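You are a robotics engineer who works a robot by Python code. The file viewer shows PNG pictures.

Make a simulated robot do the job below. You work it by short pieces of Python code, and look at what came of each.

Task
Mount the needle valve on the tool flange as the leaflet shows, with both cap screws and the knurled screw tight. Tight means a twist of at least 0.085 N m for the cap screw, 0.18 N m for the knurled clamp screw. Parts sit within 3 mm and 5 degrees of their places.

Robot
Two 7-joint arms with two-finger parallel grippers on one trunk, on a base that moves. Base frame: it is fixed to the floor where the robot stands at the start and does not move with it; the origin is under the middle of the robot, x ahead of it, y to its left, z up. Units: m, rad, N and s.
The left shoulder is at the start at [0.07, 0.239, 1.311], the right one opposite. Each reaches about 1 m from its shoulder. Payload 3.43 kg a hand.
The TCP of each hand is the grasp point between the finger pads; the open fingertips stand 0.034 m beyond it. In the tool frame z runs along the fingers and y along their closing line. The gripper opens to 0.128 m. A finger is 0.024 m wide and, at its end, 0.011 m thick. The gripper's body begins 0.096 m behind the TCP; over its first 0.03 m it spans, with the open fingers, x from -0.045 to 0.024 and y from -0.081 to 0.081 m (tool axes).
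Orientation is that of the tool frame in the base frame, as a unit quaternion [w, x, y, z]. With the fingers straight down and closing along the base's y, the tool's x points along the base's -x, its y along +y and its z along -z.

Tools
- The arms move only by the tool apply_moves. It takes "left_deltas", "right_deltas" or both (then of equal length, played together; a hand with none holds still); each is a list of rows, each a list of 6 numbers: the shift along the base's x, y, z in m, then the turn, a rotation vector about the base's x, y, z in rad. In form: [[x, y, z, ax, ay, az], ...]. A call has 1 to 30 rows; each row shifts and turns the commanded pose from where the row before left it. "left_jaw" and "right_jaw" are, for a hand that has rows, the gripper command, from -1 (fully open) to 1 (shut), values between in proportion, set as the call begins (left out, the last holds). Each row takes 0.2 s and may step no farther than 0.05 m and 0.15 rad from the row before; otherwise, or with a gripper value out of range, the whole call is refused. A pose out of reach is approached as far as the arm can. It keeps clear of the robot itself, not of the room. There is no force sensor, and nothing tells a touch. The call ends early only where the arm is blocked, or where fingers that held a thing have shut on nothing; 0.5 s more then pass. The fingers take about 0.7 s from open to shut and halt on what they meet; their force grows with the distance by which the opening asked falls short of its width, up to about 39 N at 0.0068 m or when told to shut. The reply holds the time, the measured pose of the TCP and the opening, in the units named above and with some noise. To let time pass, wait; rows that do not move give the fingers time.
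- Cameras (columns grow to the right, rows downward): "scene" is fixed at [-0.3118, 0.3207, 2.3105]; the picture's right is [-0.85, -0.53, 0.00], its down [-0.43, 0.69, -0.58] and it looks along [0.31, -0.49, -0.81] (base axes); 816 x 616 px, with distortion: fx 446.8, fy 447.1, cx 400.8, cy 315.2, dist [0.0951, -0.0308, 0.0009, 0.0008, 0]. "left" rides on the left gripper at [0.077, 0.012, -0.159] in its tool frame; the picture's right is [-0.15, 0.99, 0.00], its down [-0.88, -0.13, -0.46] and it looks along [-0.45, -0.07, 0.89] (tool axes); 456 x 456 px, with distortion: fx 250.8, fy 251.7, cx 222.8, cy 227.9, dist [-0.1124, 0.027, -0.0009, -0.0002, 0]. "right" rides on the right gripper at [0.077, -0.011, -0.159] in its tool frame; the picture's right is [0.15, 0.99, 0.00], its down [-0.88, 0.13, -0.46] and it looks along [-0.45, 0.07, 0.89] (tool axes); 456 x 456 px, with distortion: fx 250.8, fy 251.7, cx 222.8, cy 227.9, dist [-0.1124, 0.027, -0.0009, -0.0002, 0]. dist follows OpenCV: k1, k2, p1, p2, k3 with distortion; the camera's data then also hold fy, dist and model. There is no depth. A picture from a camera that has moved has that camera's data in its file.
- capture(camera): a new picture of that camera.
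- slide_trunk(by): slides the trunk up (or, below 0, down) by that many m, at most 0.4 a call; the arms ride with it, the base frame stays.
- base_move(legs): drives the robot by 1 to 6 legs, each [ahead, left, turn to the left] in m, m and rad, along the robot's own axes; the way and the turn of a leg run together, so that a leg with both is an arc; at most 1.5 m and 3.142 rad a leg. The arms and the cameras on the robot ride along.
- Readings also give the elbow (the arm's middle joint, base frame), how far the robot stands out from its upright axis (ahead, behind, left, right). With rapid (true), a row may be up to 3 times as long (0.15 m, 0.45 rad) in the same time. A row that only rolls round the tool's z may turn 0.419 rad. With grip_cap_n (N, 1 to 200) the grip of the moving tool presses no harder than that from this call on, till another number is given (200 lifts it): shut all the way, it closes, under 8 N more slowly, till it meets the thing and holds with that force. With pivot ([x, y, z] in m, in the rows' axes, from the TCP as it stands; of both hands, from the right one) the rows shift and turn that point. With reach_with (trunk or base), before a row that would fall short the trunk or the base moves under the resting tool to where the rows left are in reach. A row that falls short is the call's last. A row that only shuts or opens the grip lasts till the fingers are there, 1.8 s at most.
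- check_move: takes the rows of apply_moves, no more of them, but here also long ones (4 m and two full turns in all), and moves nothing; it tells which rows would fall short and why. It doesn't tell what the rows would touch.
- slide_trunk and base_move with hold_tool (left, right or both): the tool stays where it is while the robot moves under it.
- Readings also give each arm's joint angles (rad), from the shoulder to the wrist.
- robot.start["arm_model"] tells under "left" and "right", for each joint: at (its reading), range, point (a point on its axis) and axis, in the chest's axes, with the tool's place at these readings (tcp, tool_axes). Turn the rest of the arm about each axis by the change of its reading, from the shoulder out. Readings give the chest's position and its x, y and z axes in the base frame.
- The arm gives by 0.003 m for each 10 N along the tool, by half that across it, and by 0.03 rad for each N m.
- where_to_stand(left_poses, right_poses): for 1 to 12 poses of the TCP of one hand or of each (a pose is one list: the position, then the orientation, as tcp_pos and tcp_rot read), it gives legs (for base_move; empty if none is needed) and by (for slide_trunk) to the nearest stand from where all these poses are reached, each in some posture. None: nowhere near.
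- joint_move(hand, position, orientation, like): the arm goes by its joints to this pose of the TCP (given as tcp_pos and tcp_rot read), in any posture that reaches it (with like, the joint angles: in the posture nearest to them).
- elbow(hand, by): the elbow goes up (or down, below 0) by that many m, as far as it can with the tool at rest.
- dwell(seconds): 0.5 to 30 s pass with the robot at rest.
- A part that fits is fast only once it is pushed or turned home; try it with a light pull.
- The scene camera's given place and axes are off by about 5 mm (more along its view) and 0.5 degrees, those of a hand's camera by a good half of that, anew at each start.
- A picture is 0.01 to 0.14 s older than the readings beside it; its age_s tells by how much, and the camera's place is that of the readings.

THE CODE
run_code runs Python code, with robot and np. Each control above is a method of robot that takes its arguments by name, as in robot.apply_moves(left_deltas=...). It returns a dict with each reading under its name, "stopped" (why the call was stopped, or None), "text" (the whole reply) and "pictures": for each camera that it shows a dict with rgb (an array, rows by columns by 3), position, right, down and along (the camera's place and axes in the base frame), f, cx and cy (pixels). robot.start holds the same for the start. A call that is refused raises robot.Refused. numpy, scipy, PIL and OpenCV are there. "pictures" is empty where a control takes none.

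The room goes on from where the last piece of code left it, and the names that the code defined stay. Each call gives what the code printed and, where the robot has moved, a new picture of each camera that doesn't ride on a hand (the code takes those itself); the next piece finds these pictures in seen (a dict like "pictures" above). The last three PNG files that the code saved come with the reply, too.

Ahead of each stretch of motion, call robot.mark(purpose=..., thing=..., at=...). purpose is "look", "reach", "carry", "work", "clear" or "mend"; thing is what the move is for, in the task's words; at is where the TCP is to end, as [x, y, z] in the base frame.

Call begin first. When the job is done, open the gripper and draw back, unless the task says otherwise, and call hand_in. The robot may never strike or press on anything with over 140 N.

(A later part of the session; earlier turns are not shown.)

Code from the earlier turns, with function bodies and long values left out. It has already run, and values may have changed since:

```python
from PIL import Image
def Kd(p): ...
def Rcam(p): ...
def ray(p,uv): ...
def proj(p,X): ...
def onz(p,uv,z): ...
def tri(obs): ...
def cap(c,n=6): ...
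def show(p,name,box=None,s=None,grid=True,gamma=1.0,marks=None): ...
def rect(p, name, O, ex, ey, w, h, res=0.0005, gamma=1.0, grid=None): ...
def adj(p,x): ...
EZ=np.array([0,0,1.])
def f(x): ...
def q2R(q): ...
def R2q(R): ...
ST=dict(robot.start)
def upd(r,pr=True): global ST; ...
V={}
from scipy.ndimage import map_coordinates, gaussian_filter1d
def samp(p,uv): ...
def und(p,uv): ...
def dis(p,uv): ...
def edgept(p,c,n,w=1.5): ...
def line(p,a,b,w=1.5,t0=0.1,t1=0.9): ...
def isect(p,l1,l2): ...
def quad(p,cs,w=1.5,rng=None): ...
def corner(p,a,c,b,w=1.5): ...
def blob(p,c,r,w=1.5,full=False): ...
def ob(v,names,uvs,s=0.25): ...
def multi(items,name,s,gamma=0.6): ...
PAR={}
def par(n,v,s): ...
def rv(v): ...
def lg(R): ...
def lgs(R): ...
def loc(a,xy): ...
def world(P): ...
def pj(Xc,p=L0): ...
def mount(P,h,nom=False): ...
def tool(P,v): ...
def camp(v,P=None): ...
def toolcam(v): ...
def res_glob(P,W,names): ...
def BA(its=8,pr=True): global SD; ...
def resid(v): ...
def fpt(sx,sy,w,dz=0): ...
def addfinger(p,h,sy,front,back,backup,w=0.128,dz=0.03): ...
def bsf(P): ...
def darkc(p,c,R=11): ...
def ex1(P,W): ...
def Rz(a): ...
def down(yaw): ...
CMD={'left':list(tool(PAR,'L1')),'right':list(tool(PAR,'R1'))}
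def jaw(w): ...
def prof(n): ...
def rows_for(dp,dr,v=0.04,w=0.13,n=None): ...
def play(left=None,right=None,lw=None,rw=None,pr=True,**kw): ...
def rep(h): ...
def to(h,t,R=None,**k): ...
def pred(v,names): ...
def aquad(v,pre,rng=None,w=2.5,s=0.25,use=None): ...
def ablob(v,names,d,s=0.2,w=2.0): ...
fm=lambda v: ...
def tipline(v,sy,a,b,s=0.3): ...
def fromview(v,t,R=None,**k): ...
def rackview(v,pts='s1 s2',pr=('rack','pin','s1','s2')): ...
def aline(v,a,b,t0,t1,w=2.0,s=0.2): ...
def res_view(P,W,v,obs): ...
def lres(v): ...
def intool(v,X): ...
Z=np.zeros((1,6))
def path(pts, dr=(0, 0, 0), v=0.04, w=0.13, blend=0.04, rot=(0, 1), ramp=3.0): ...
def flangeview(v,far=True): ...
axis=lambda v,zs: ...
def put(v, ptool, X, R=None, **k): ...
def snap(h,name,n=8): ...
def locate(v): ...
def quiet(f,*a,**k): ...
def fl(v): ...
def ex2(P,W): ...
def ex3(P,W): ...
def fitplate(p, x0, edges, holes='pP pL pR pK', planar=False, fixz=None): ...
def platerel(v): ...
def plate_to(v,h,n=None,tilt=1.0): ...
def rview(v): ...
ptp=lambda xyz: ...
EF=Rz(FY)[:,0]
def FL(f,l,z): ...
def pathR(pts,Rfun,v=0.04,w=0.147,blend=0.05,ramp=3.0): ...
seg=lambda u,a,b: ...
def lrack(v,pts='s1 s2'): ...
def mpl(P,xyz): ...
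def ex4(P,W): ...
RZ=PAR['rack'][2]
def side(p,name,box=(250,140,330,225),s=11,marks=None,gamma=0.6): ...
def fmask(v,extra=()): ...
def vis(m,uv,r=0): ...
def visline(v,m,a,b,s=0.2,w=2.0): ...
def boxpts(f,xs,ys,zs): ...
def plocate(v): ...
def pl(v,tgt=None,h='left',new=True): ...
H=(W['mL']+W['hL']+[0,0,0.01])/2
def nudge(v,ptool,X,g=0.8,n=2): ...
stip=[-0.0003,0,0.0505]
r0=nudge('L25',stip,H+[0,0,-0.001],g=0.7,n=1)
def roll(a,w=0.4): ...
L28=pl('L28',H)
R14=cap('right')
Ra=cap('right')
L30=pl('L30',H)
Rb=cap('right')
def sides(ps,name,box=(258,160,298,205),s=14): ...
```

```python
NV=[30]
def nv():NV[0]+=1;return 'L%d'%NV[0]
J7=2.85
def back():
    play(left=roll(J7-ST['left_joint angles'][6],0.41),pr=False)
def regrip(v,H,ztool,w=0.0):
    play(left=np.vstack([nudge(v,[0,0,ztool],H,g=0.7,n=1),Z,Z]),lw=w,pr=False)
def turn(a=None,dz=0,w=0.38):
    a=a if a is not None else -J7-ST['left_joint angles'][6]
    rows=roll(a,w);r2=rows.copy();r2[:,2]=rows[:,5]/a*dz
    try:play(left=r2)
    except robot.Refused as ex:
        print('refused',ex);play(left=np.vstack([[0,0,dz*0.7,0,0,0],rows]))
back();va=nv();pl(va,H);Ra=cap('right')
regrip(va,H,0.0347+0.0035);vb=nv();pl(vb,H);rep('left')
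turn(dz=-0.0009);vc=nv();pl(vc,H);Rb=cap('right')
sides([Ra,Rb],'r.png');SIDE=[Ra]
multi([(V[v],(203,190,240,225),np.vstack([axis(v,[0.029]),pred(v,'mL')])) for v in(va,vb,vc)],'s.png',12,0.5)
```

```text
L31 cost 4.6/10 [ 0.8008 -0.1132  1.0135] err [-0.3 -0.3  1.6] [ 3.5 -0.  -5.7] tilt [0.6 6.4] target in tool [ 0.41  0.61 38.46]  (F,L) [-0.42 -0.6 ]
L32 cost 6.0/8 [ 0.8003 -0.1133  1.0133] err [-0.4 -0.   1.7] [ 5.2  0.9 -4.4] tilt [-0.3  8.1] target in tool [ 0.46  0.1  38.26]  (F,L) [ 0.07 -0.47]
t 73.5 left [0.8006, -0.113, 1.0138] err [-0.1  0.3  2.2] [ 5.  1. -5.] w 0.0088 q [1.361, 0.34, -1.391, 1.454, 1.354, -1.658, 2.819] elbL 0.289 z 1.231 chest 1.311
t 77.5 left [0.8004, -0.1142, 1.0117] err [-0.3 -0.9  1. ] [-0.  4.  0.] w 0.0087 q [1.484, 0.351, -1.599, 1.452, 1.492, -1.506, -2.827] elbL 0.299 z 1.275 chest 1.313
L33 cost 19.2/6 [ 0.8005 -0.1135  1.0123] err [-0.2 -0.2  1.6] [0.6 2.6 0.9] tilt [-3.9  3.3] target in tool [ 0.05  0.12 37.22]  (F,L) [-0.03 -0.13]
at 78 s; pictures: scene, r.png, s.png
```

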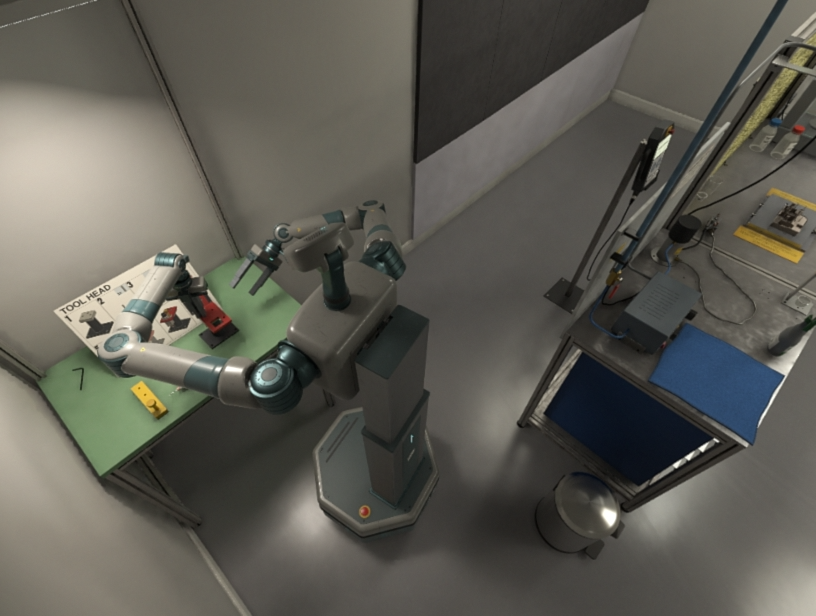

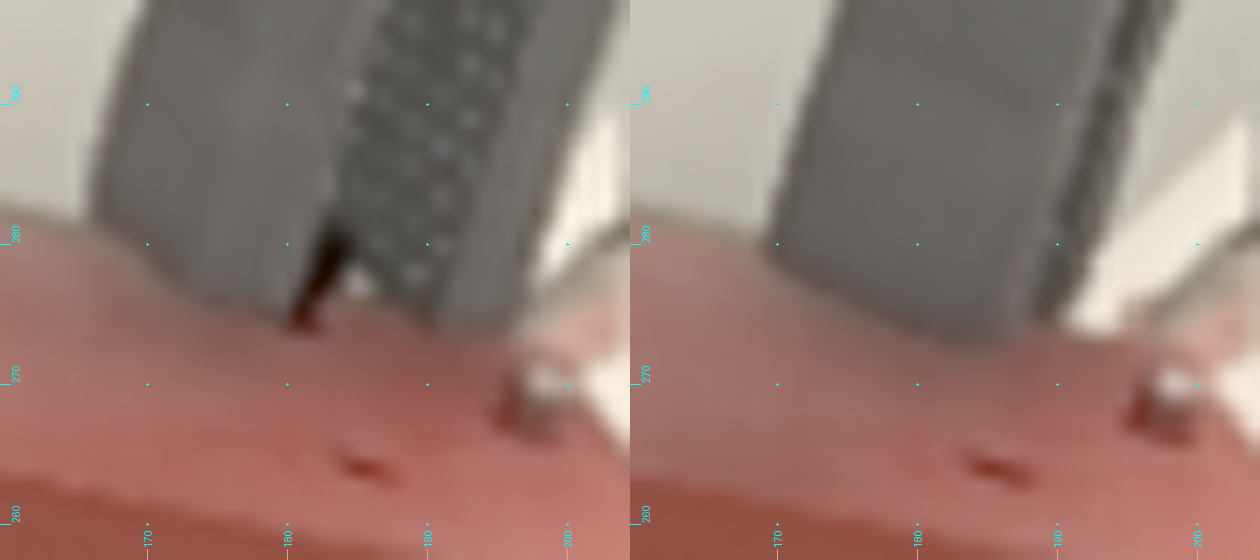

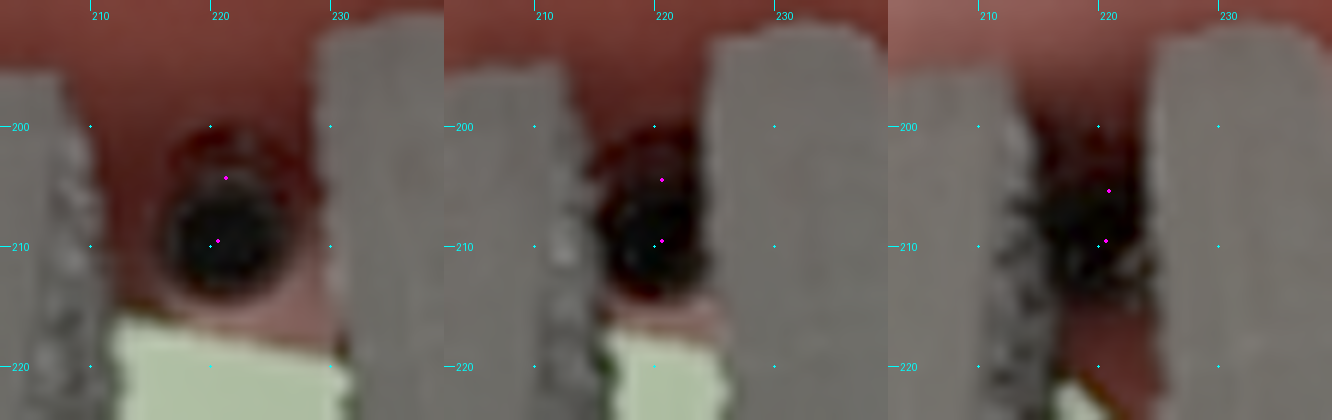

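```python
def stroke(H,z,dz=-0.0009,wo=0.016,a=None):
    play(left=Z,lw=wo,pr=False)
    back();va=nv();pl(va,H);SIDE.append(cap('right'))
    regrip(va,H,z);vb=nv();pl(vb,H)
    turn(a,dz=dz);vc=nv();pl(vc,H)
    return va,vb,vc
A=stroke(H,0.0374);B=stroke(H,0.0367)
sides(SIDE[-3:],'r.png',(262,168,292,203),13)
multi([(V[v],(206,195,236,222),np.vstack([axis(v,[0.029]),pred(v,'mL')])) for v in('L31',A[0],B[0])],'s.png',14,0.5)
```

```text
L34 cost 14.6/10 [ 0.8004 -0.1139  1.0112] err [-0.3 -0.6  0.5] [0.9 3.1 1.3] tilt [-2.7  3.9] target in tool [-0.24 -0.04 36.2 ]  (F,L) [-0.06  0.23]
L35 cost 13.9/8 [ 0.8005 -0.1139  1.0113] err [-0.2 -0.8 -0.6] [1.  3.1 1.6] tilt [-2.6  4. ] target in tool [-0.32  0.03 36.22]  (F,L) [-0.15  0.28]
t 86.6 left [0.7995, -0.1143, 1.0093] err [-1.2 -1.2 -1.7] [-7. -2. -5.] w 0.0087 q [1.501, 0.354, -1.616, 1.463, 1.51, -1.489, -2.836] elbL 0.301 z 1.279 chest 1.308
L36 cost 26.9/6 [ 0.8006 -0.1138  1.0103] err [-0.1 -0.7 -0.7] [-6.4 -1.8 -3.9] tilt [ 0.5 -3.7] target in tool [-0.56 -0.06 35.22]  (F,L) [-0.43  0.36]
L37 cost 10.8/10 [ 0.7995 -0.1129  1.012 ] err [-1.2  0.2  0.9] [0.  2.9 1.2] tilt [-2.5  3. ] target in tool [ 0.84 -0.77 36.91]  (F,L) [ 1.03 -0.49]
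L38 cost 13.0/8 [ 0.8004 -0.113   1.012 ] err [-0.9  0.6  1.2] [1.8 2.8 2.2] tilt [-2.3  4.8] target in tool [ 0.6   0.1  36.96]  (F,L) [ 0.13 -0.59]
t 96.1 left [0.8001, -0.114, 1.0117] err [-1.2 -0.4  1.8] [ 1.  3. -1.] w 0.0089 q [1.504, 0.351, -1.621, 1.452, 1.517, -1.494, -2.836] elbL 0.295 z 1.281 chest 1.308
L39 cost 8.3/6 [ 0.8004 -0.1134  1.0113] err [-0.9  0.2  1.4] [ 1.6  3.5 -0.4] tilt [-4.8  4.4] target in tool [ 0.2   0.13 36.22]  (F,L) [ 0.09 -0.22]
at 96 s; pictures: scene, r.png, s.png
```

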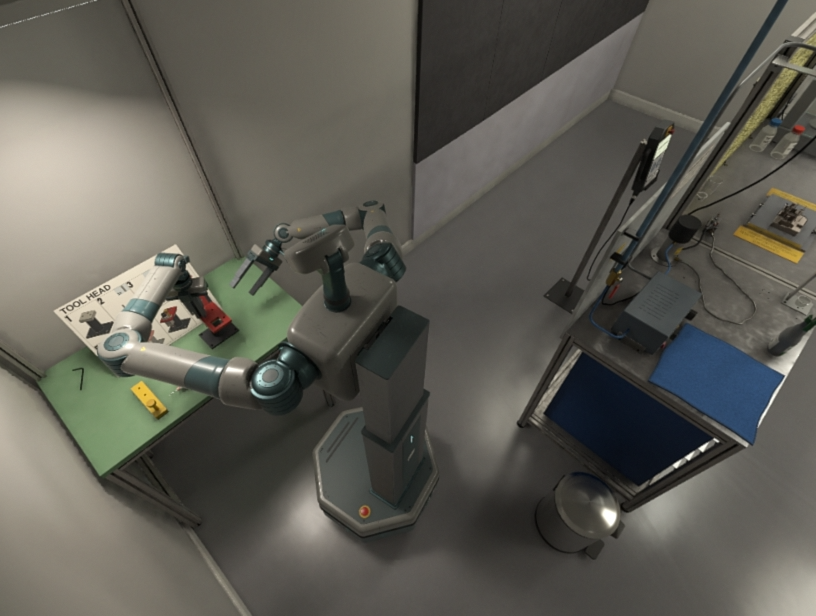

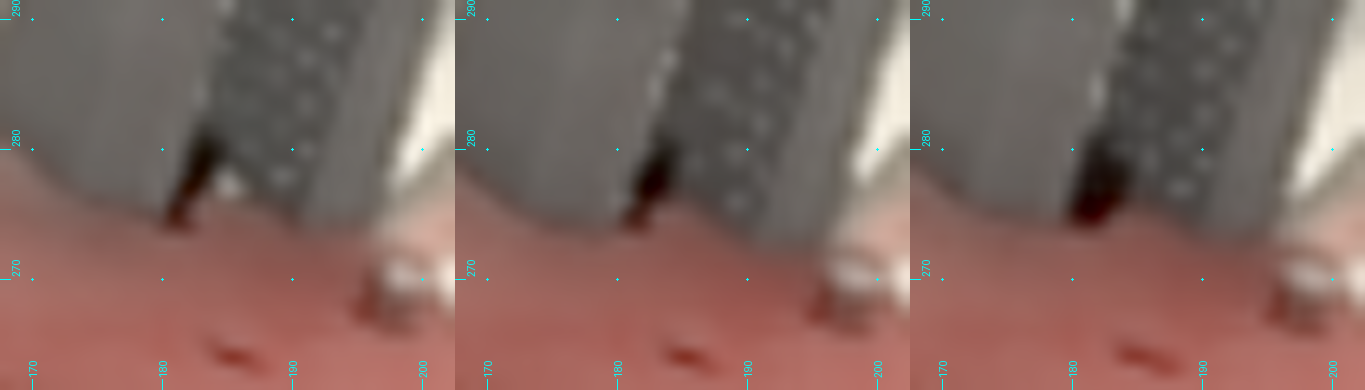

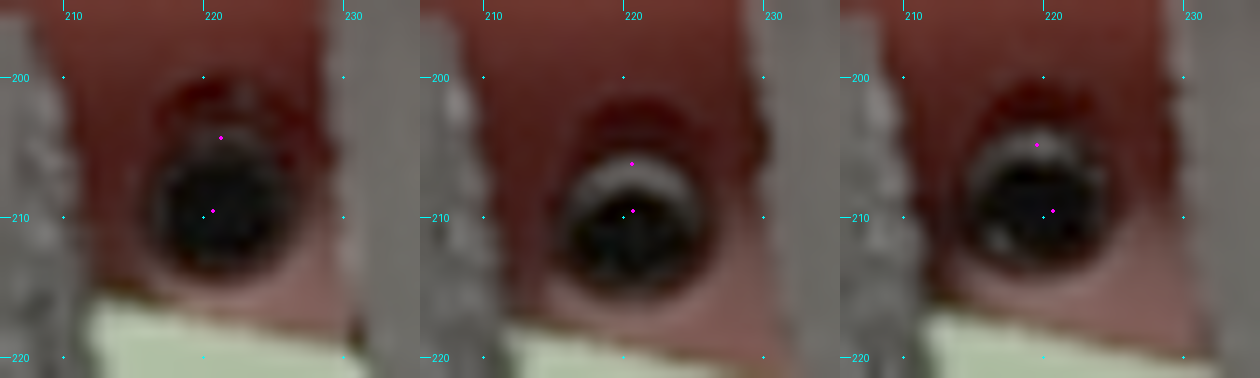

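```python
def headtop(v,Hn='mL',r=0.005):
    # height of the head's rim that faces away from the camera, above the plate
    c=camp(v);X=world(PAR)[Hn];d=X-c['position'];d[2]=0;d/=np.linalg.norm(d);out=[]
    for a in(-0.5,-0.25,0,0.25,0.5):
        zs=np.arange(-0.002,0.018,0.0002);pr=samp(V[v],proj(c,X+Rz(a)@d*r+zs[:,None]*EZ)).sum(1)
        out.append(zs[np.argmax(gaussian_filter1d(pr,5,order=1))])
    return round(1000*np.mean(out),2)
OPEN=['L30','L31',A[0],B[0]]
A=stroke(H,0.0360);OPEN.append(A[0])
B=stroke(H,0.0354,dz=-0.0006);OPEN.append(B[0])
print([headtop(v) for v in OPEN])
sides(SIDE[-3:],'r.png',(262,168,292,203),13)
multi([(V[v],(206,195,236,222),np.vstack([axis(v,[0.029]),pred(v,'mL')])) for v in B],'s.png',14,0.5)
show(V[B[2]],'l.png',(120,80,340,290),5,gamma=0.7,marks=pred(B[2],'mFL mFR mNL mNR mL mR mP mK bNL bNR bFL bFR'))
```

```text
L40 cost 18.6/8 [ 0.8012 -0.1136  1.0106] err [-0.1  0.   0.7] [1.2 8.1 1.3] tilt [-7.7  4.2] target in tool [-0.1   0.66 35.52]  (F,L) [-0.65 -0.16]
L41 cost 14.4/8 [ 0.8004 -0.1139  1.0108] err [-0.4 -0.3  0.4] [3.9 0.1 1.3] tilt [0.3 6.9] target in tool [-0.22  0.08 35.74]  (F,L) [-0.16  0.17]
t 105.5 left [0.8004, -0.113, 1.0093] err [-0.4  0.6 -0.2] [-2. -4.  2.] w 0.0084 q [1.487, 0.353, -1.607, 1.457, 1.496, -1.494, -2.833] elbL 0.298 z 1.277 chest 1.311
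L42 cost 11.6/6 [ 0.8007 -0.114   1.0097] err [-0.1 -0.4  0.2] [-1.7 -4.   3.2] tilt [2.7 1.1] target in tool [-0.71  0.03 34.62]  (F,L) [-0.6   0.37]
L43 cost 10.7/10 [ 0.8013 -0.1134  1.0101] err [0.4 0.2 0.6] [1.8 6.6 1.1] tilt [-6.1  4.8] target in tool [ 0.09  0.78 35.04]  (F,L) [-0.69 -0.37]
L44 cost 4.9/8 [ 0.8003 -0.1138  1.0103] err [-0.  -0.1  0.4] [ 0.1 -4.8  1.7] tilt [5.3 3.1] target in tool [-0.3   0.16 35.23]  (F,L) [-0.26  0.22]
t 114.9 left [0.7993, -0.1136, 1.0102] err [-1.   0.2  1. ] [ 1. -7. -3.] w 0.0088 q [1.485, 0.353, -1.613, 1.459, 1.491, -1.491, -2.836] elbL 0.299 z 1.277 chest 1.315
L45 cost 24.4/6 [ 0.8    -0.1133  1.0098] err [-0.3  0.5  0.6] [ 1.5 -6.9 -1.3] tilt [5.6 4.3] target in tool [ 0.3   0.16 34.8 ]  (F,L) [ 0.15 -0.3 ]
[np.float64(9.08), np.float64(14.76), np.float64(14.48), np.float64(14.52), np.float64(14.52), np.float64(13.92)]
at 115 s; pictures: scene, r.png, s.png, l.png
```

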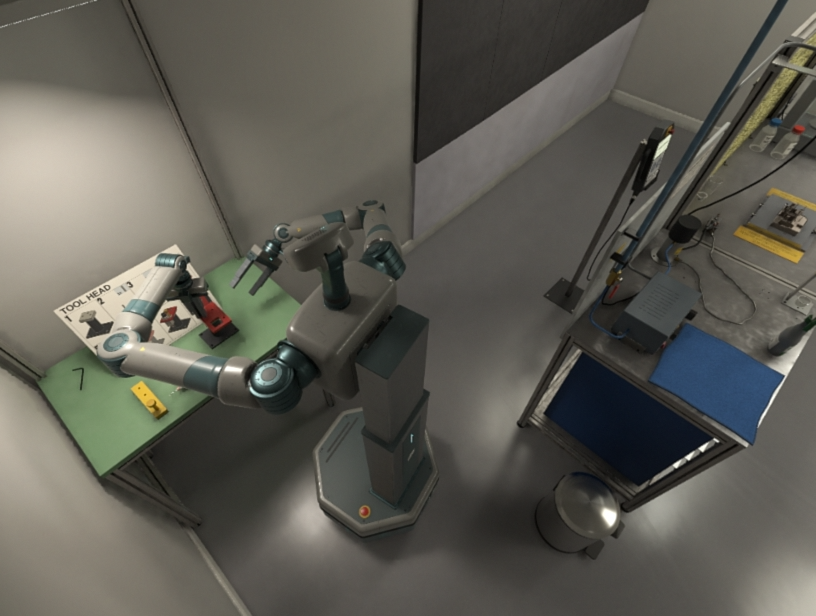

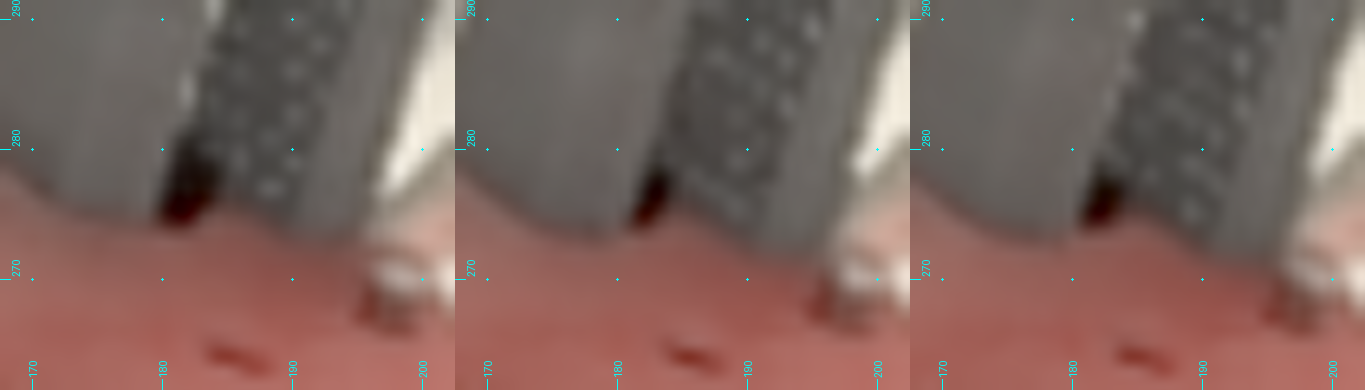

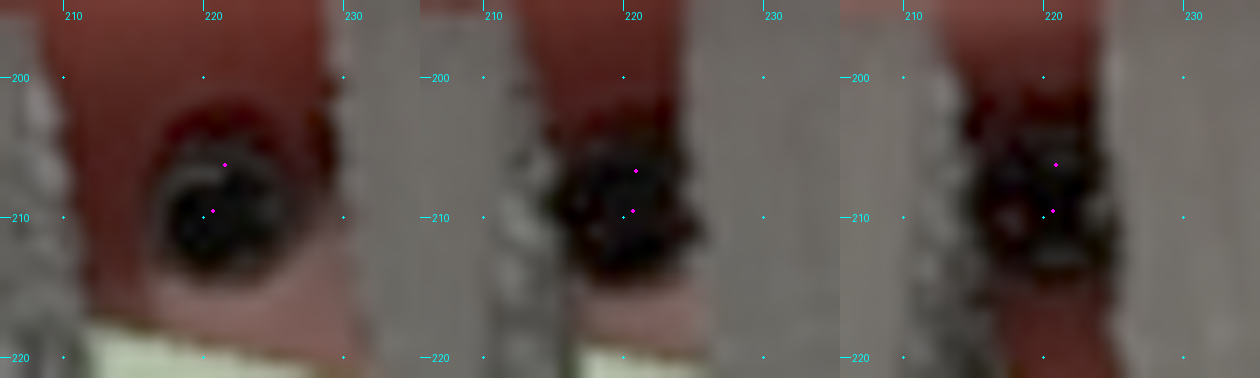

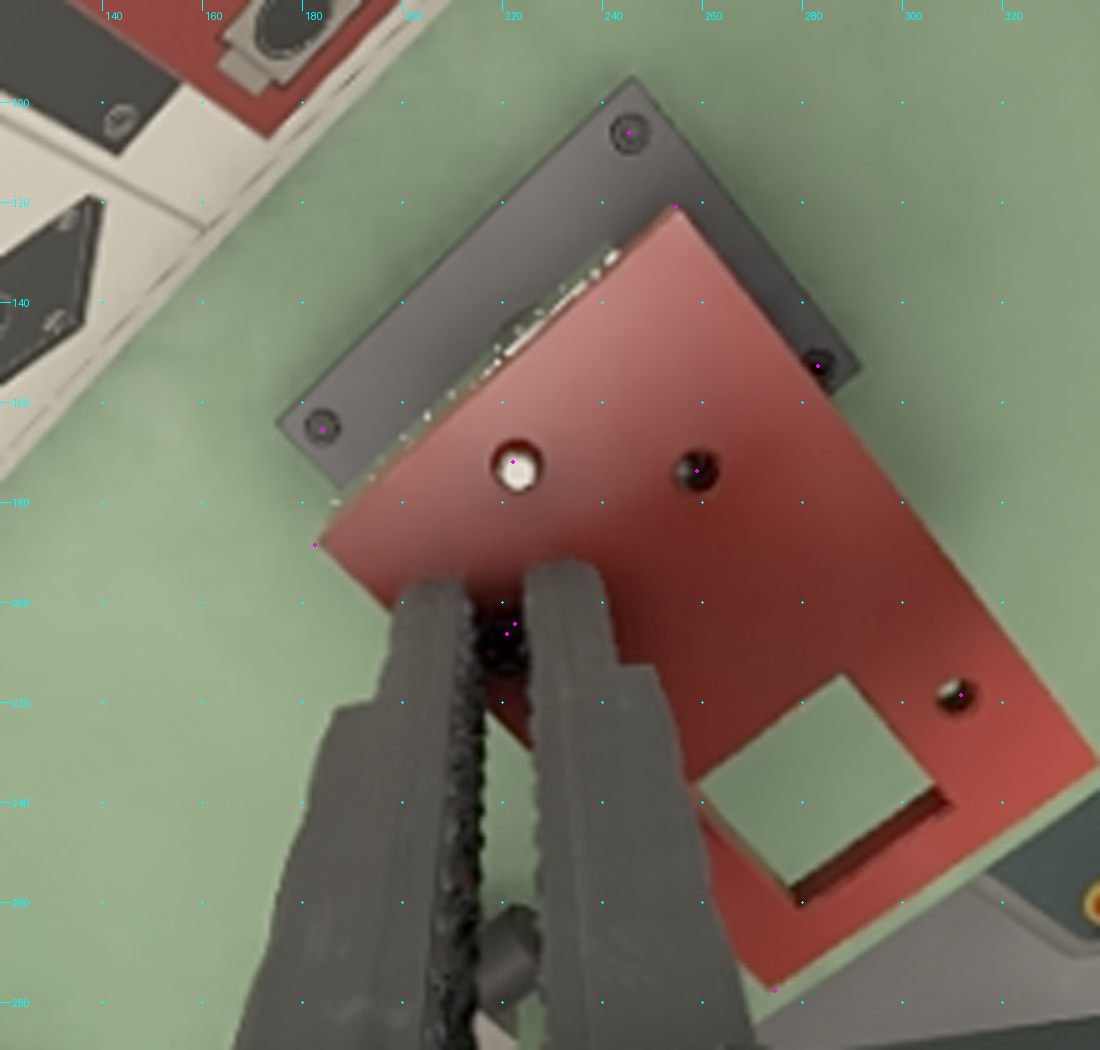

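```python
def headtop(v,Hn='mL',r=0.005,zmax=0.0125):
    c=camp(v);X=world(PAR)[Hn];d=X-c['position'];d[2]=0;d/=np.linalg.norm(d);out=[]
    for a in(-0.6,-0.4,-0.2,0,0.2,0.4,0.6):
        zs=np.arange(-0.004,0.018,0.0001);q=samp(V[v],proj(c,X+Rz(a)@d*r+zs[:,None]*EZ));pr=q@[0.6,0.3,0.1]
        g=gaussian_filter1d(pr,8,order=1);g[zs>zmax]=0;out.append(zs[np.argmax(g)])
    return round(float(1000*np.median(out)),2)
print([(v,headtop(v)) for v in ['L%d'%i for i in range(27,46)]])
for p in SIDE:
    c=dict(camp('R13'));X=world(PAR)['mL'];zs=np.arange(-0.004,0.016,0.001)
    print(np.round(samp(p,proj(c,X+0.003*EF+zs[:,None]*EZ)).sum(1)))
```

```text
[('L27', 11.4), ('L28', 9.0), ('L29', 10.3), ('L30', 10.3), ('L31', 10.7), ('L32', 10.5), ('L33', 8.9), ('L34', 9.5), ('L35', 9.4), ('L36', 8.5), ('L37', 8.9), ('L38', 8.7), ('L39', 7.6), ('L40', 8.6), ('L41', 8.6), ('L42', 6.7), ('L43', 7.0), ('L44', 6.8), ('L45', 6.7)]
[173. 171. 154. 114. 109. 132. 129.  94.  55.  44.  34.  16.  16.  37.  64.  83.  91. 100. 108.  99.]
[161. 157. 141. 105.  93.  97.  63.  25.  12.   9.   9.  15.  24.  44.  69.  83.  86.  85.  83.  78.]
[162. 157. 141. 107.  73.  41.  19.   8.   9.   9.  14.  36.  68.  73.  67.  75.  81.  77.  70.  74.]
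[159. 156. 140.  96.  53.  24.  12.   8.   7.  11.  39.  72.  77.  74.  67.  58.  62.  73.  78.  83.]
[158. 159. 150.  99.  49.  21.  12.   9.  15.  43.  75.  92.  78.  69.  75.  88.  90.  82.  81.  87.]
at 115 s; pictures: none, as the robot has not moved
```

```python
robot.mark(purpose='clear',thing='first cap screw',at=[H[0],H[1],1.04])
play(left=Z,lw=0.017,pr=False);v=nv();pl(v,H);print(headtop(v))
t0=tool(PAR,v)[0];s2=PAR['s2'].copy();Rs=CMD['left'][1]
yaw=np.arctan2(-Rs[1,0],-Rs[0,0]);dy=(-0.2-yaw)%(2*np.pi);print(yaw,dy)
robot.mark(purpose='reach',thing='second cap screw',at=[s2[0],s2[1],0.897])
rows=path([t0,t0+[0,0,0.05],[0.785,0.06,1.05],[s2[0],s2[1],1.02],[s2[0],s2[1],0.96]],dr=(0,0,dy),rot=(0.02,1),w=0.149,ramp=2.0);print(len(rows),robot.check_move(left_deltas=rows.tolist())['text'])
play(left=rows)
SIDE.append(cap('right'));p=SIDE[-1];print(np.round(samp(p,proj(camp('R13'),world(PAR)['mL']+0.003*EF+np.arange(-0.004,0.016,0.001)[:,None]*EZ)).sum(1)))
sides(SIDE[-2:],'r.png',(260,168,290,203),18)
va=nv();lrack(va,'s2')
play(left=put(va,[0,0,0.0365],[s2[0],s2[1],RZ],n=6),lw=0.021)
vb=nv();lrack(vb,'s2');show(V[vb],'l.png',(165,120,275,260),8,gamma=0.6,marks=np.vstack([fm(vb),pred(vb,'s1 s2')]))
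```

```text
L46 cost 16.0/8 [ 0.7987 -0.1151  1.0098] err [-1.6 -1.3  0.6] [ 0.6 -5.2 -5.6] tilt [3.9 3.3] target in tool [-0.09 -2.05 34.77]  (F,L) [1.08 1.75]
6.3
2.336034268300143 3.747151038879443
27 every row is in reach
t 122.4 left [0.7693, 0.1973, 0.959] err [-2.3  0.4 -0.4] [-0.  3.  2.] w 0.0167 q [1.354, 0.916, -1.55, 1.571, 1.44, -1.417, 0.464] elbL 0.469 z 1.253 chest 1.314
[438. 446. 408. 259. 122.  61.  44.  44.  73. 155. 283. 398. 432. 430. 428. 430. 432. 434. 438. 444.]
L47 cost 14.5 [0.7704 0.1968 0.9597] err [-1.2 -0.1  0.2] {'s2': array([ 0.2, -1. , 95.8])}
t 124.1 left [0.7689, 0.1953, 0.898] err [-2.3 -0.5  0.5] [1. 1. 4.] w 0.0208 q [1.272, 0.885, -1.587, 1.515, 1.389, -1.312, 0.457] elbL 0.461 z 1.226 chest 1.315
L48 cost 40.7 [0.769  0.1952 0.898 ] err [-2.2 -0.7  0.5] {'s2': array([-0.9,  0.6, 34.2])}
at 124 s; pictures: scene, r.png, l.png
```

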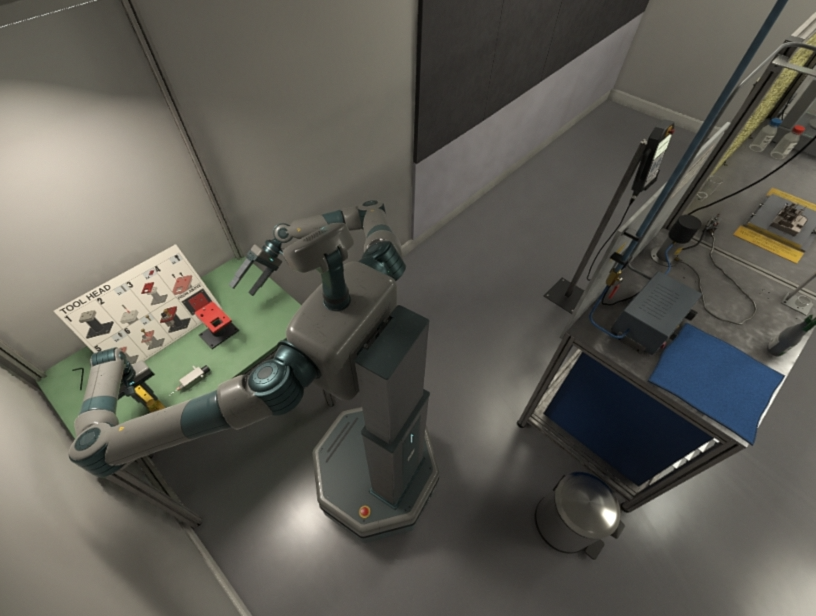

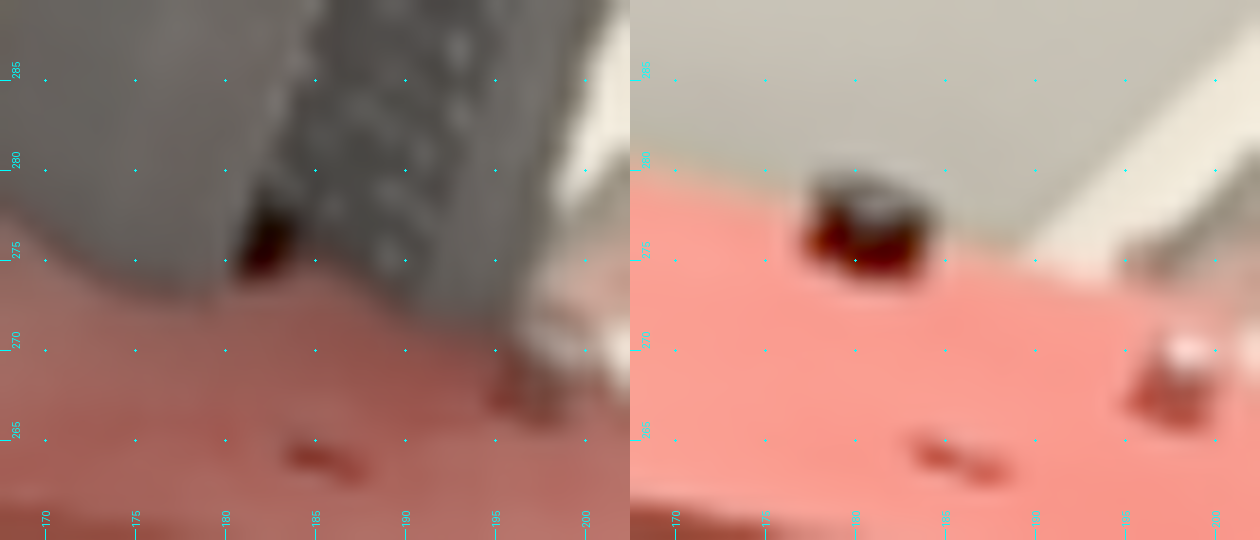

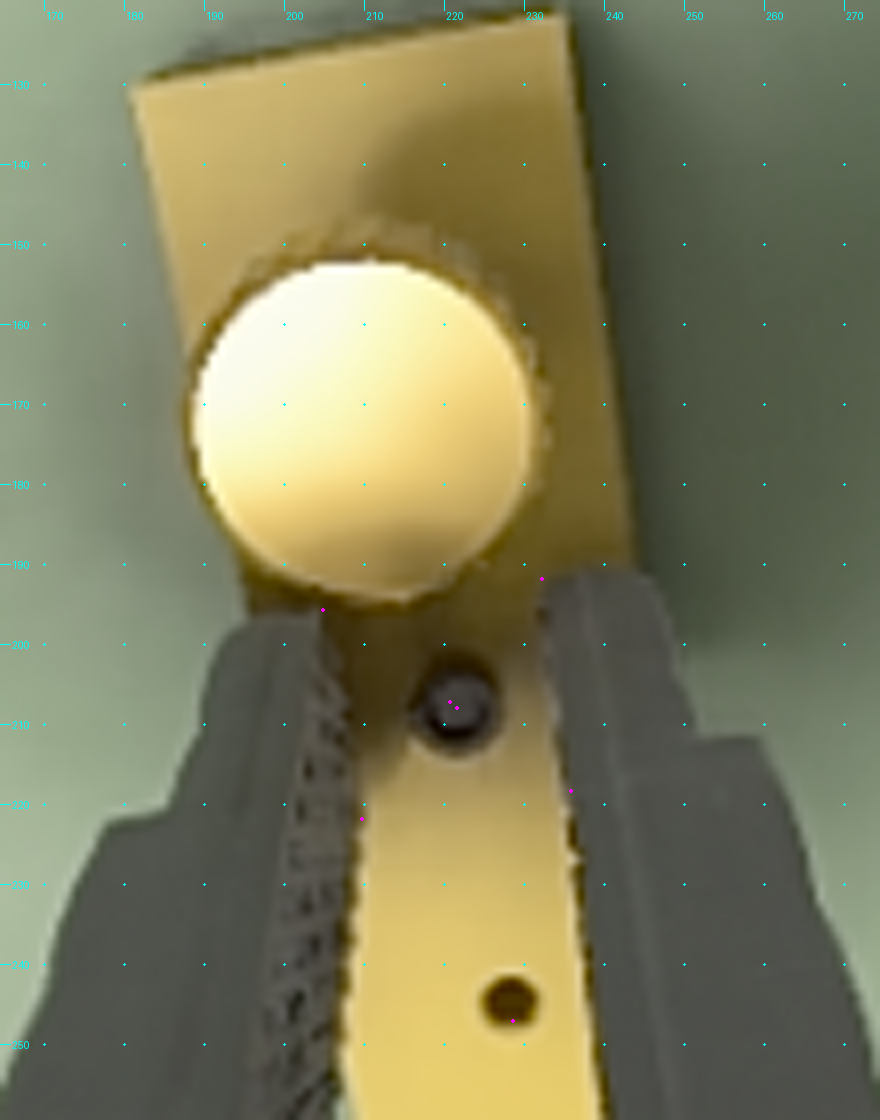

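```python
play(left=nudge(vb,[0,0,0.0347],[s2[0],s2[1],RZ],g=0.7,n=1))
def lrack2(v,pts='s2'):
    p=snap('left',v)
    if pts:quiet(ablob,v,pts,0.0102);locate(v)
    for w in(2.5,1.5):
        aline(v,'rNR','rFR',0.02,0.13,w);aline(v,'rNL','rFL',0.02,0.3,w);aline(v,'rNR','rNL',0.05,0.95,w);aline(v,'vNR','vNL',0.5,0.95,w);aline(v,'vFR','vFL',0.5,0.95,w);c=locate(v)
    t=tool(PAR,v)[0];print(v,'cost %.1f'%c,t,'err',np.round((t-p['cmd'][0])*1000,1),np.round(1000*intool(v,PAR['s2']),1));return p
vc=nv();lrack2(vc);q=intool(vc,s2)
if abs(q[0])<0.0012 and abs(q[1])<0.0012 and q[2]<0.0328:
    r0=nudge(vc,[0,0,0.0347],[s2[0],s2[1],RZ],g=0.6,n=1)
    play(left=np.vstack([r0,Z,Z]),lw=0.0);vd=nv();lrack2(vd,'')
    multi([(V[v],(203,190,240,225),np.vstack([axis(v,[0.029]),pred(v,'s2')])) for v in(vc,vd)],'s.png',14,0.5)
```

```text
t 124.7 left [0.7711, 0.1949, 0.8963] err [-0.7 -1.3  0.9] [1. 1. 4.] w 0.0208 q [1.271, 0.881, -1.585, 1.508, 1.389, -1.309, 0.454] elbL 0.458 z 1.227 chest 1.315
L49 cost 18.2 [0.77   0.1948 0.896 ] err [-1.8 -1.4  0.6] [ 0.3  0.8 32.2]
t 125.6 left [0.7709, 0.1954, 0.8961] err [-0.9 -1.3  0.8] [-0.  3.  4.] w 0.0088 q [1.269, 0.883, -1.585, 1.506, 1.389, -1.309, 0.452] elbL 0.458 z 1.227 chest 1.315
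L50 cost 17.4 [0.7701 0.1954 0.8955] err [-1.7 -1.2  0.2] [ 0.1  0.2 31.7]
at 126 s; pictures: scene, s.png
```

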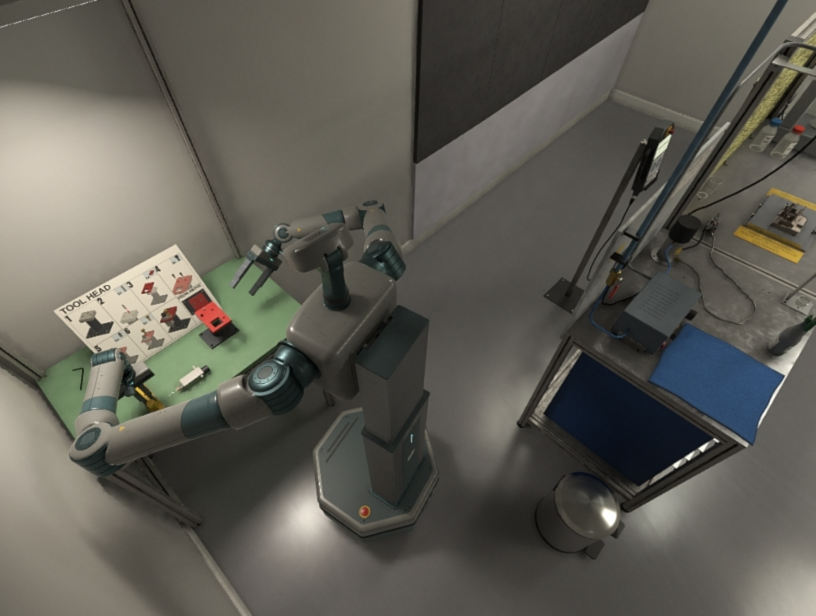

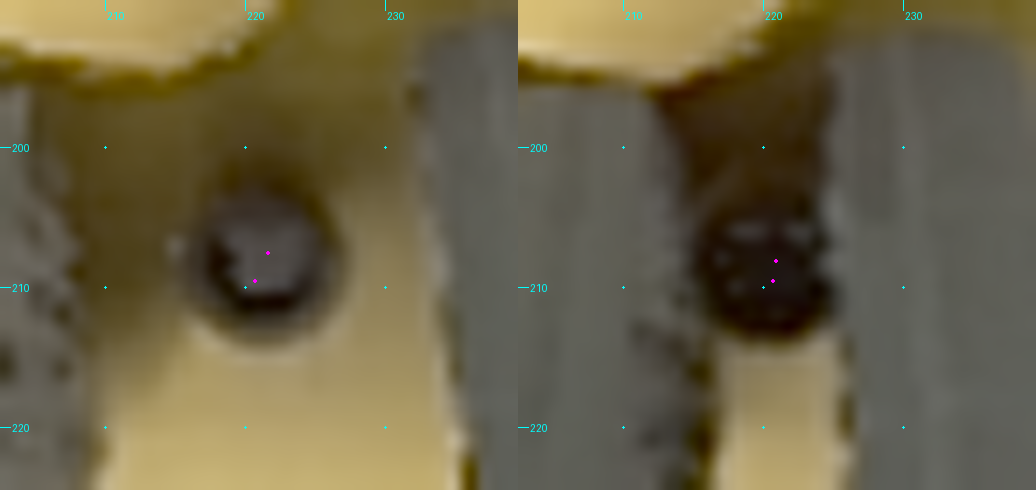

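```python
H1=H.copy();W=world(PAR);H=(W['mR']+W['hR']+[0,0,0.01])/2
t0=tool(PAR,vd)[0]
robot.mark(purpose='carry',thing='second cap screw',at=[H[0],H[1],1.015])
rows=path([t0,t0+[0,0,0.11],[0.785,0.03,1.07],[H[0],H[1],1.07],[H[0],H[1],1.036]],dr=(0,0,1.86),rot=(0.15,0.97),w=0.148);print(len(rows),robot.check_move(left_deltas=rows.tolist())['text'])
play(left=rows)
va=nv();pl(va,H);stip=[0.0002,0,0.0503]
p=cap('right');t,R=tool(PAR,va);side(p,'r.png',(245,150,305,215),14,marks=proj(camp('R13'),[t+R@[0,0,z] for z in(0.034,0.0505)]+[H]))
show(V[va],'l.png',(120,100,340,290),5,gamma=0.7,marks=pred(va,'mFL mFR mNL mNR mL mR mP mK bNL bNR bFL bFR'))
```

```text
18 every row is in reach
t 130.5 left [0.7935, -0.1529, 1.0357] err [-0.2 -1.5 -0.1] [-4. -1. -1.] w 0.0088 q [1.461, 0.283, -1.504, 1.445, 1.456, -1.59, 2.817] elbL 0.271 z 1.274 chest 1.314
L51 cost 20.2/8 [ 0.7931 -0.1535  1.0352] err [-0.7 -2.1 -0.6] [-4.5 -1.2 -0.1] tilt [ 1.9 -1.6] target in tool [-1.1   1.09 60.14]  (F,L) [-1.36  0.73]
at 131 s; pictures: scene, r.png, l.png
```

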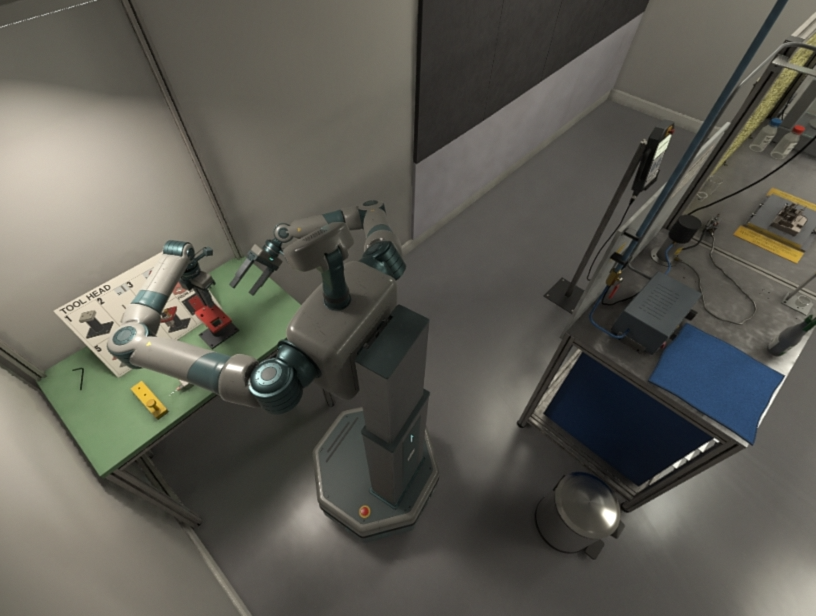

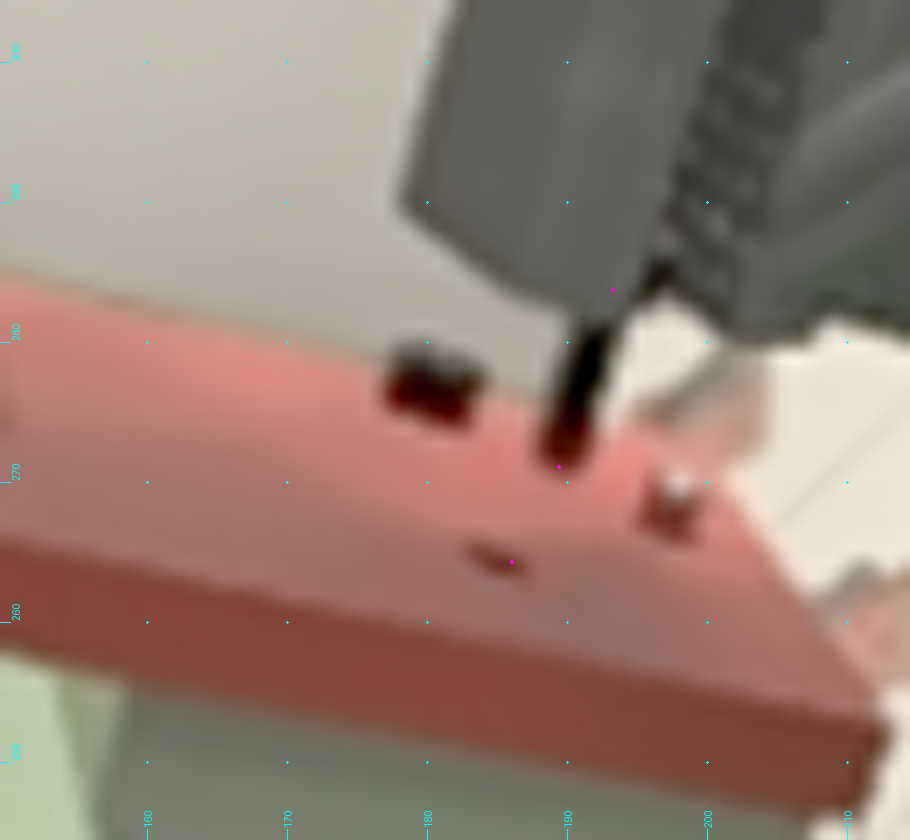

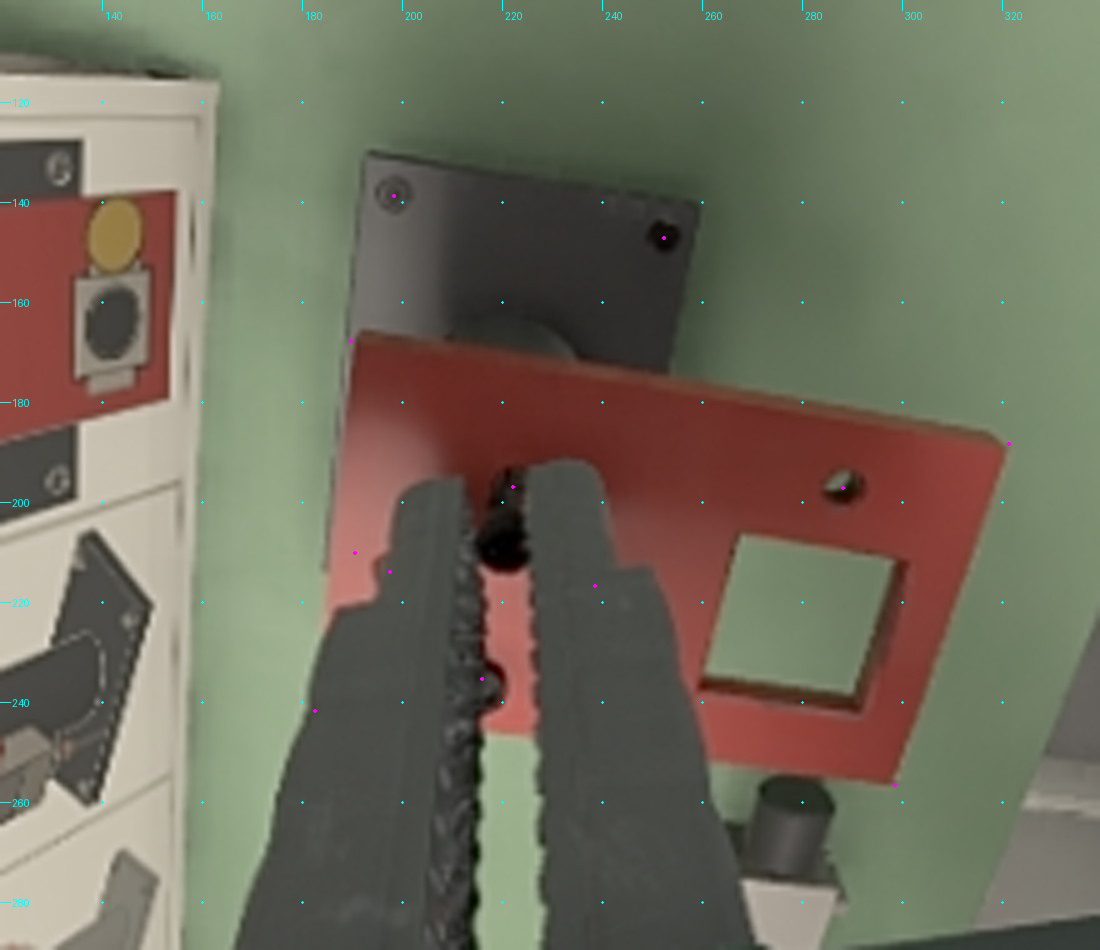

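```python
play(left=rows_for(FL(-0.0009,0.0002,-0.0098),[0,0,0],n=3))
vb=nv();pl(vb,H);q=intool(vb,H)-stip;vs=[va,vb]
if np.linalg.norm(q[:2])<0.0011:
    r0=nudge(vb,stip,H+[0,0,-0.0005],g=0.7,n=1)
    play(left=np.vstack([r0,rows_for([0,0,-0.008],[0,0,0],n=3)]))
    vc=nv();pl(vc,H);vs.append(vc)
p=cap('right');side(p,'r.png',(245,150,305,215),14)
multi([(V[v],(203,183,240,222),np.vstack([axis(v,[0.029,0.0505]),pred(v,'mR')])) for v in vs],'l.png',12,0.5)
```

```text
t 131.7 left [0.7909, -0.1514, 1.0265] err [-2.  -0.4  0.5] [-4. -1. -1.] w 0.0088 q [1.447, 0.286, -1.508, 1.452, 1.443, -1.581, 2.819] elbL 0.272 z 1.267 chest 1.314
L52 cost 15.9/8 [ 0.7915 -0.1518  1.0257] err [-1.5 -0.8 -0.3] [-3.8 -0.8 -0.7] tilt [ 1.6 -0.8] target in tool [ 0.79 -0.41 50.67]  (F,L) [ 0.63 -0.64]
t 132.8 left [0.7919, -0.1505, 1.018] err [-1.3  0.9  0.9] [-4. -1. -1.] w 0.0088 q [1.435, 0.286, -1.511, 1.447, 1.435, -1.573, 2.815] elbL 0.271 z 1.260 chest 1.314
L53 cost 24.0/8 [ 0.7919 -0.1516  1.0176] err [-1.3 -0.2  0.5] [-4.2 -0.7 -0.3] tilt [ 1.4 -1.3] target in tool [ 0.92  0.02 42.59]  (F,L) [ 0.25 -0.88]
at 133 s; pictures: scene, r.png, l.png
```

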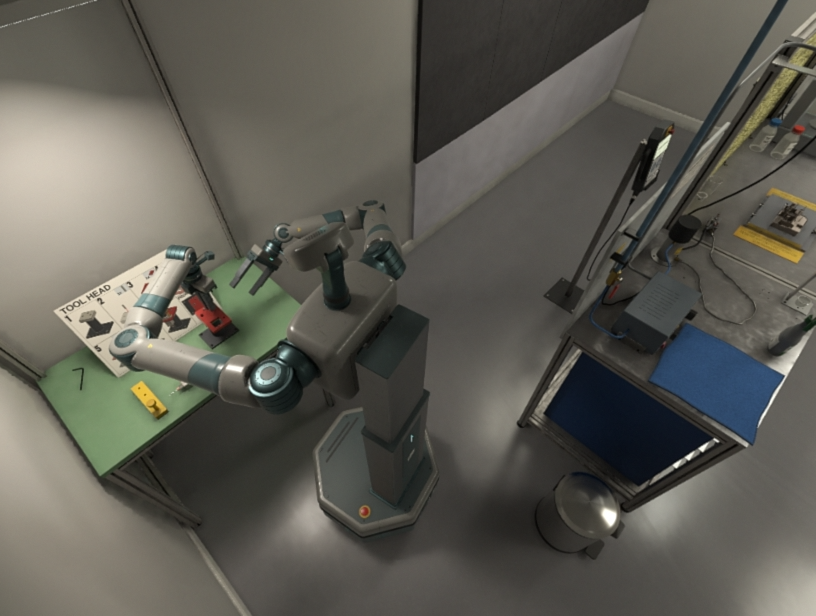

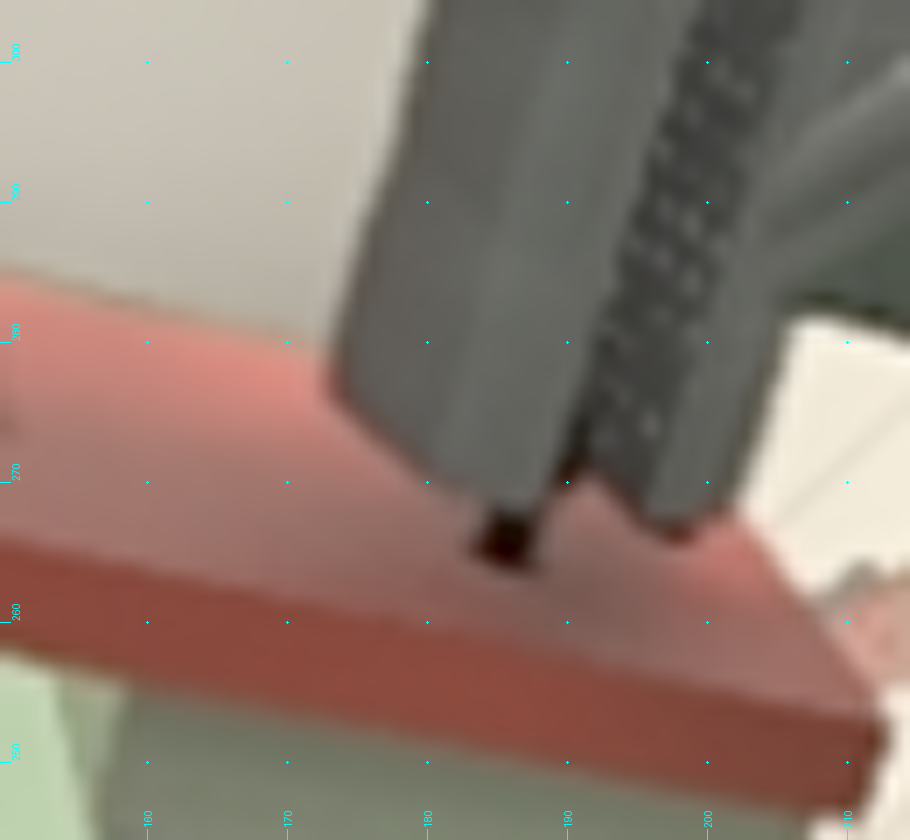

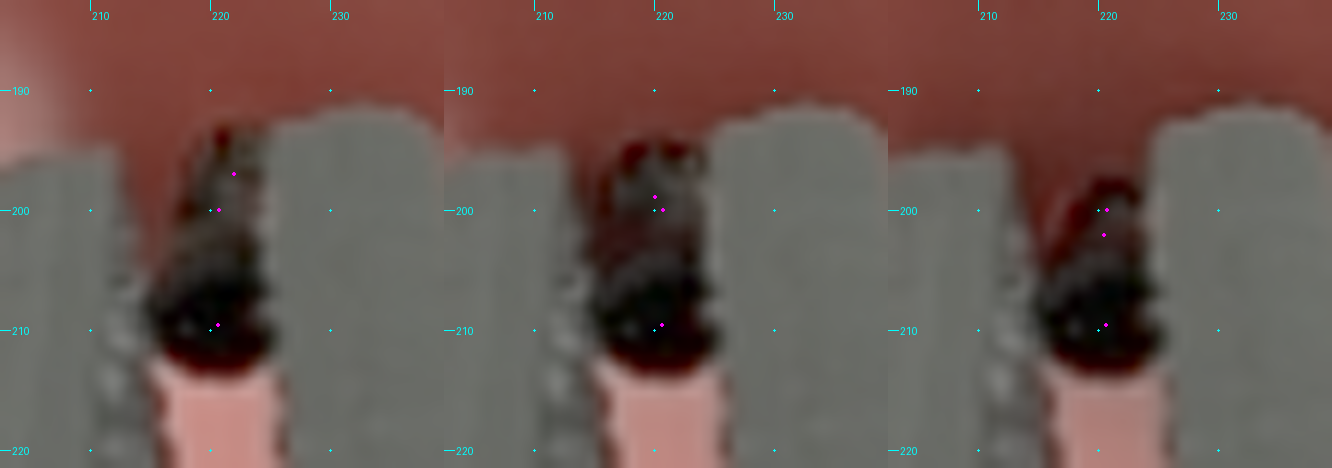

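```python
play(left=rows_for(FL(0.0001,-0.0003,-0.0046),[0,0,0],n=2));va=nv();pl(va,H)
robot.mark(purpose='work',thing='second cap screw',at=[H[0],H[1],1.01])
if intool(va,H)[2]<0.0408:
    turn(dz=-0.0003,w=0.35);vb=nv();pl(vb,H)
    multi([(V[v],(203,183,240,222),np.vstack([axis(v,[0.029]),pred(v,'mR')])) for v in(va,vb)],'l.png',12,0.5)
    print(headtop(va,'mR'),headtop(vb,'mR'))
```

```text
t 133.4 left [0.7919, -0.1515, 1.0154] err [-1.4  0.2  2.9] [-4.  2. -1.] w 0.0087 q [1.431, 0.284, -1.513, 1.442, 1.433, -1.569, 2.812] elbL 0.268 z 1.258 chest 1.314
L54 cost 23.4/8 [ 0.7921 -0.1522  1.0151] err [-1.2 -0.5  2.5] [-4.2  1.9 -0.3] tilt [-1.2 -1.2] target in tool [ 0.35  0.04 40.02]  (F,L) [ 0.07 -0.35]
t 137.5 left [0.7911, -0.1526, 1.0126] err [-2.2 -0.9  0.4] [3. 3. 2.] w 0.0087 q [1.513, 0.279, -1.653, 1.436, 1.525, -1.468, -2.838] elbL 0.267 z 1.291 chest 1.317
L55 cost 19.1/10 [ 0.7919 -0.1519  1.014 ] err [-1.4 -0.2  1.7] [3.2 1.9 1.8] tilt [-3.  6.] target in tool [ 0.86  0.38 38.9 ]  (F,L) [ 0.46 -0.82]
10.6 10.6
at 138 s; pictures: scene, l.png
```

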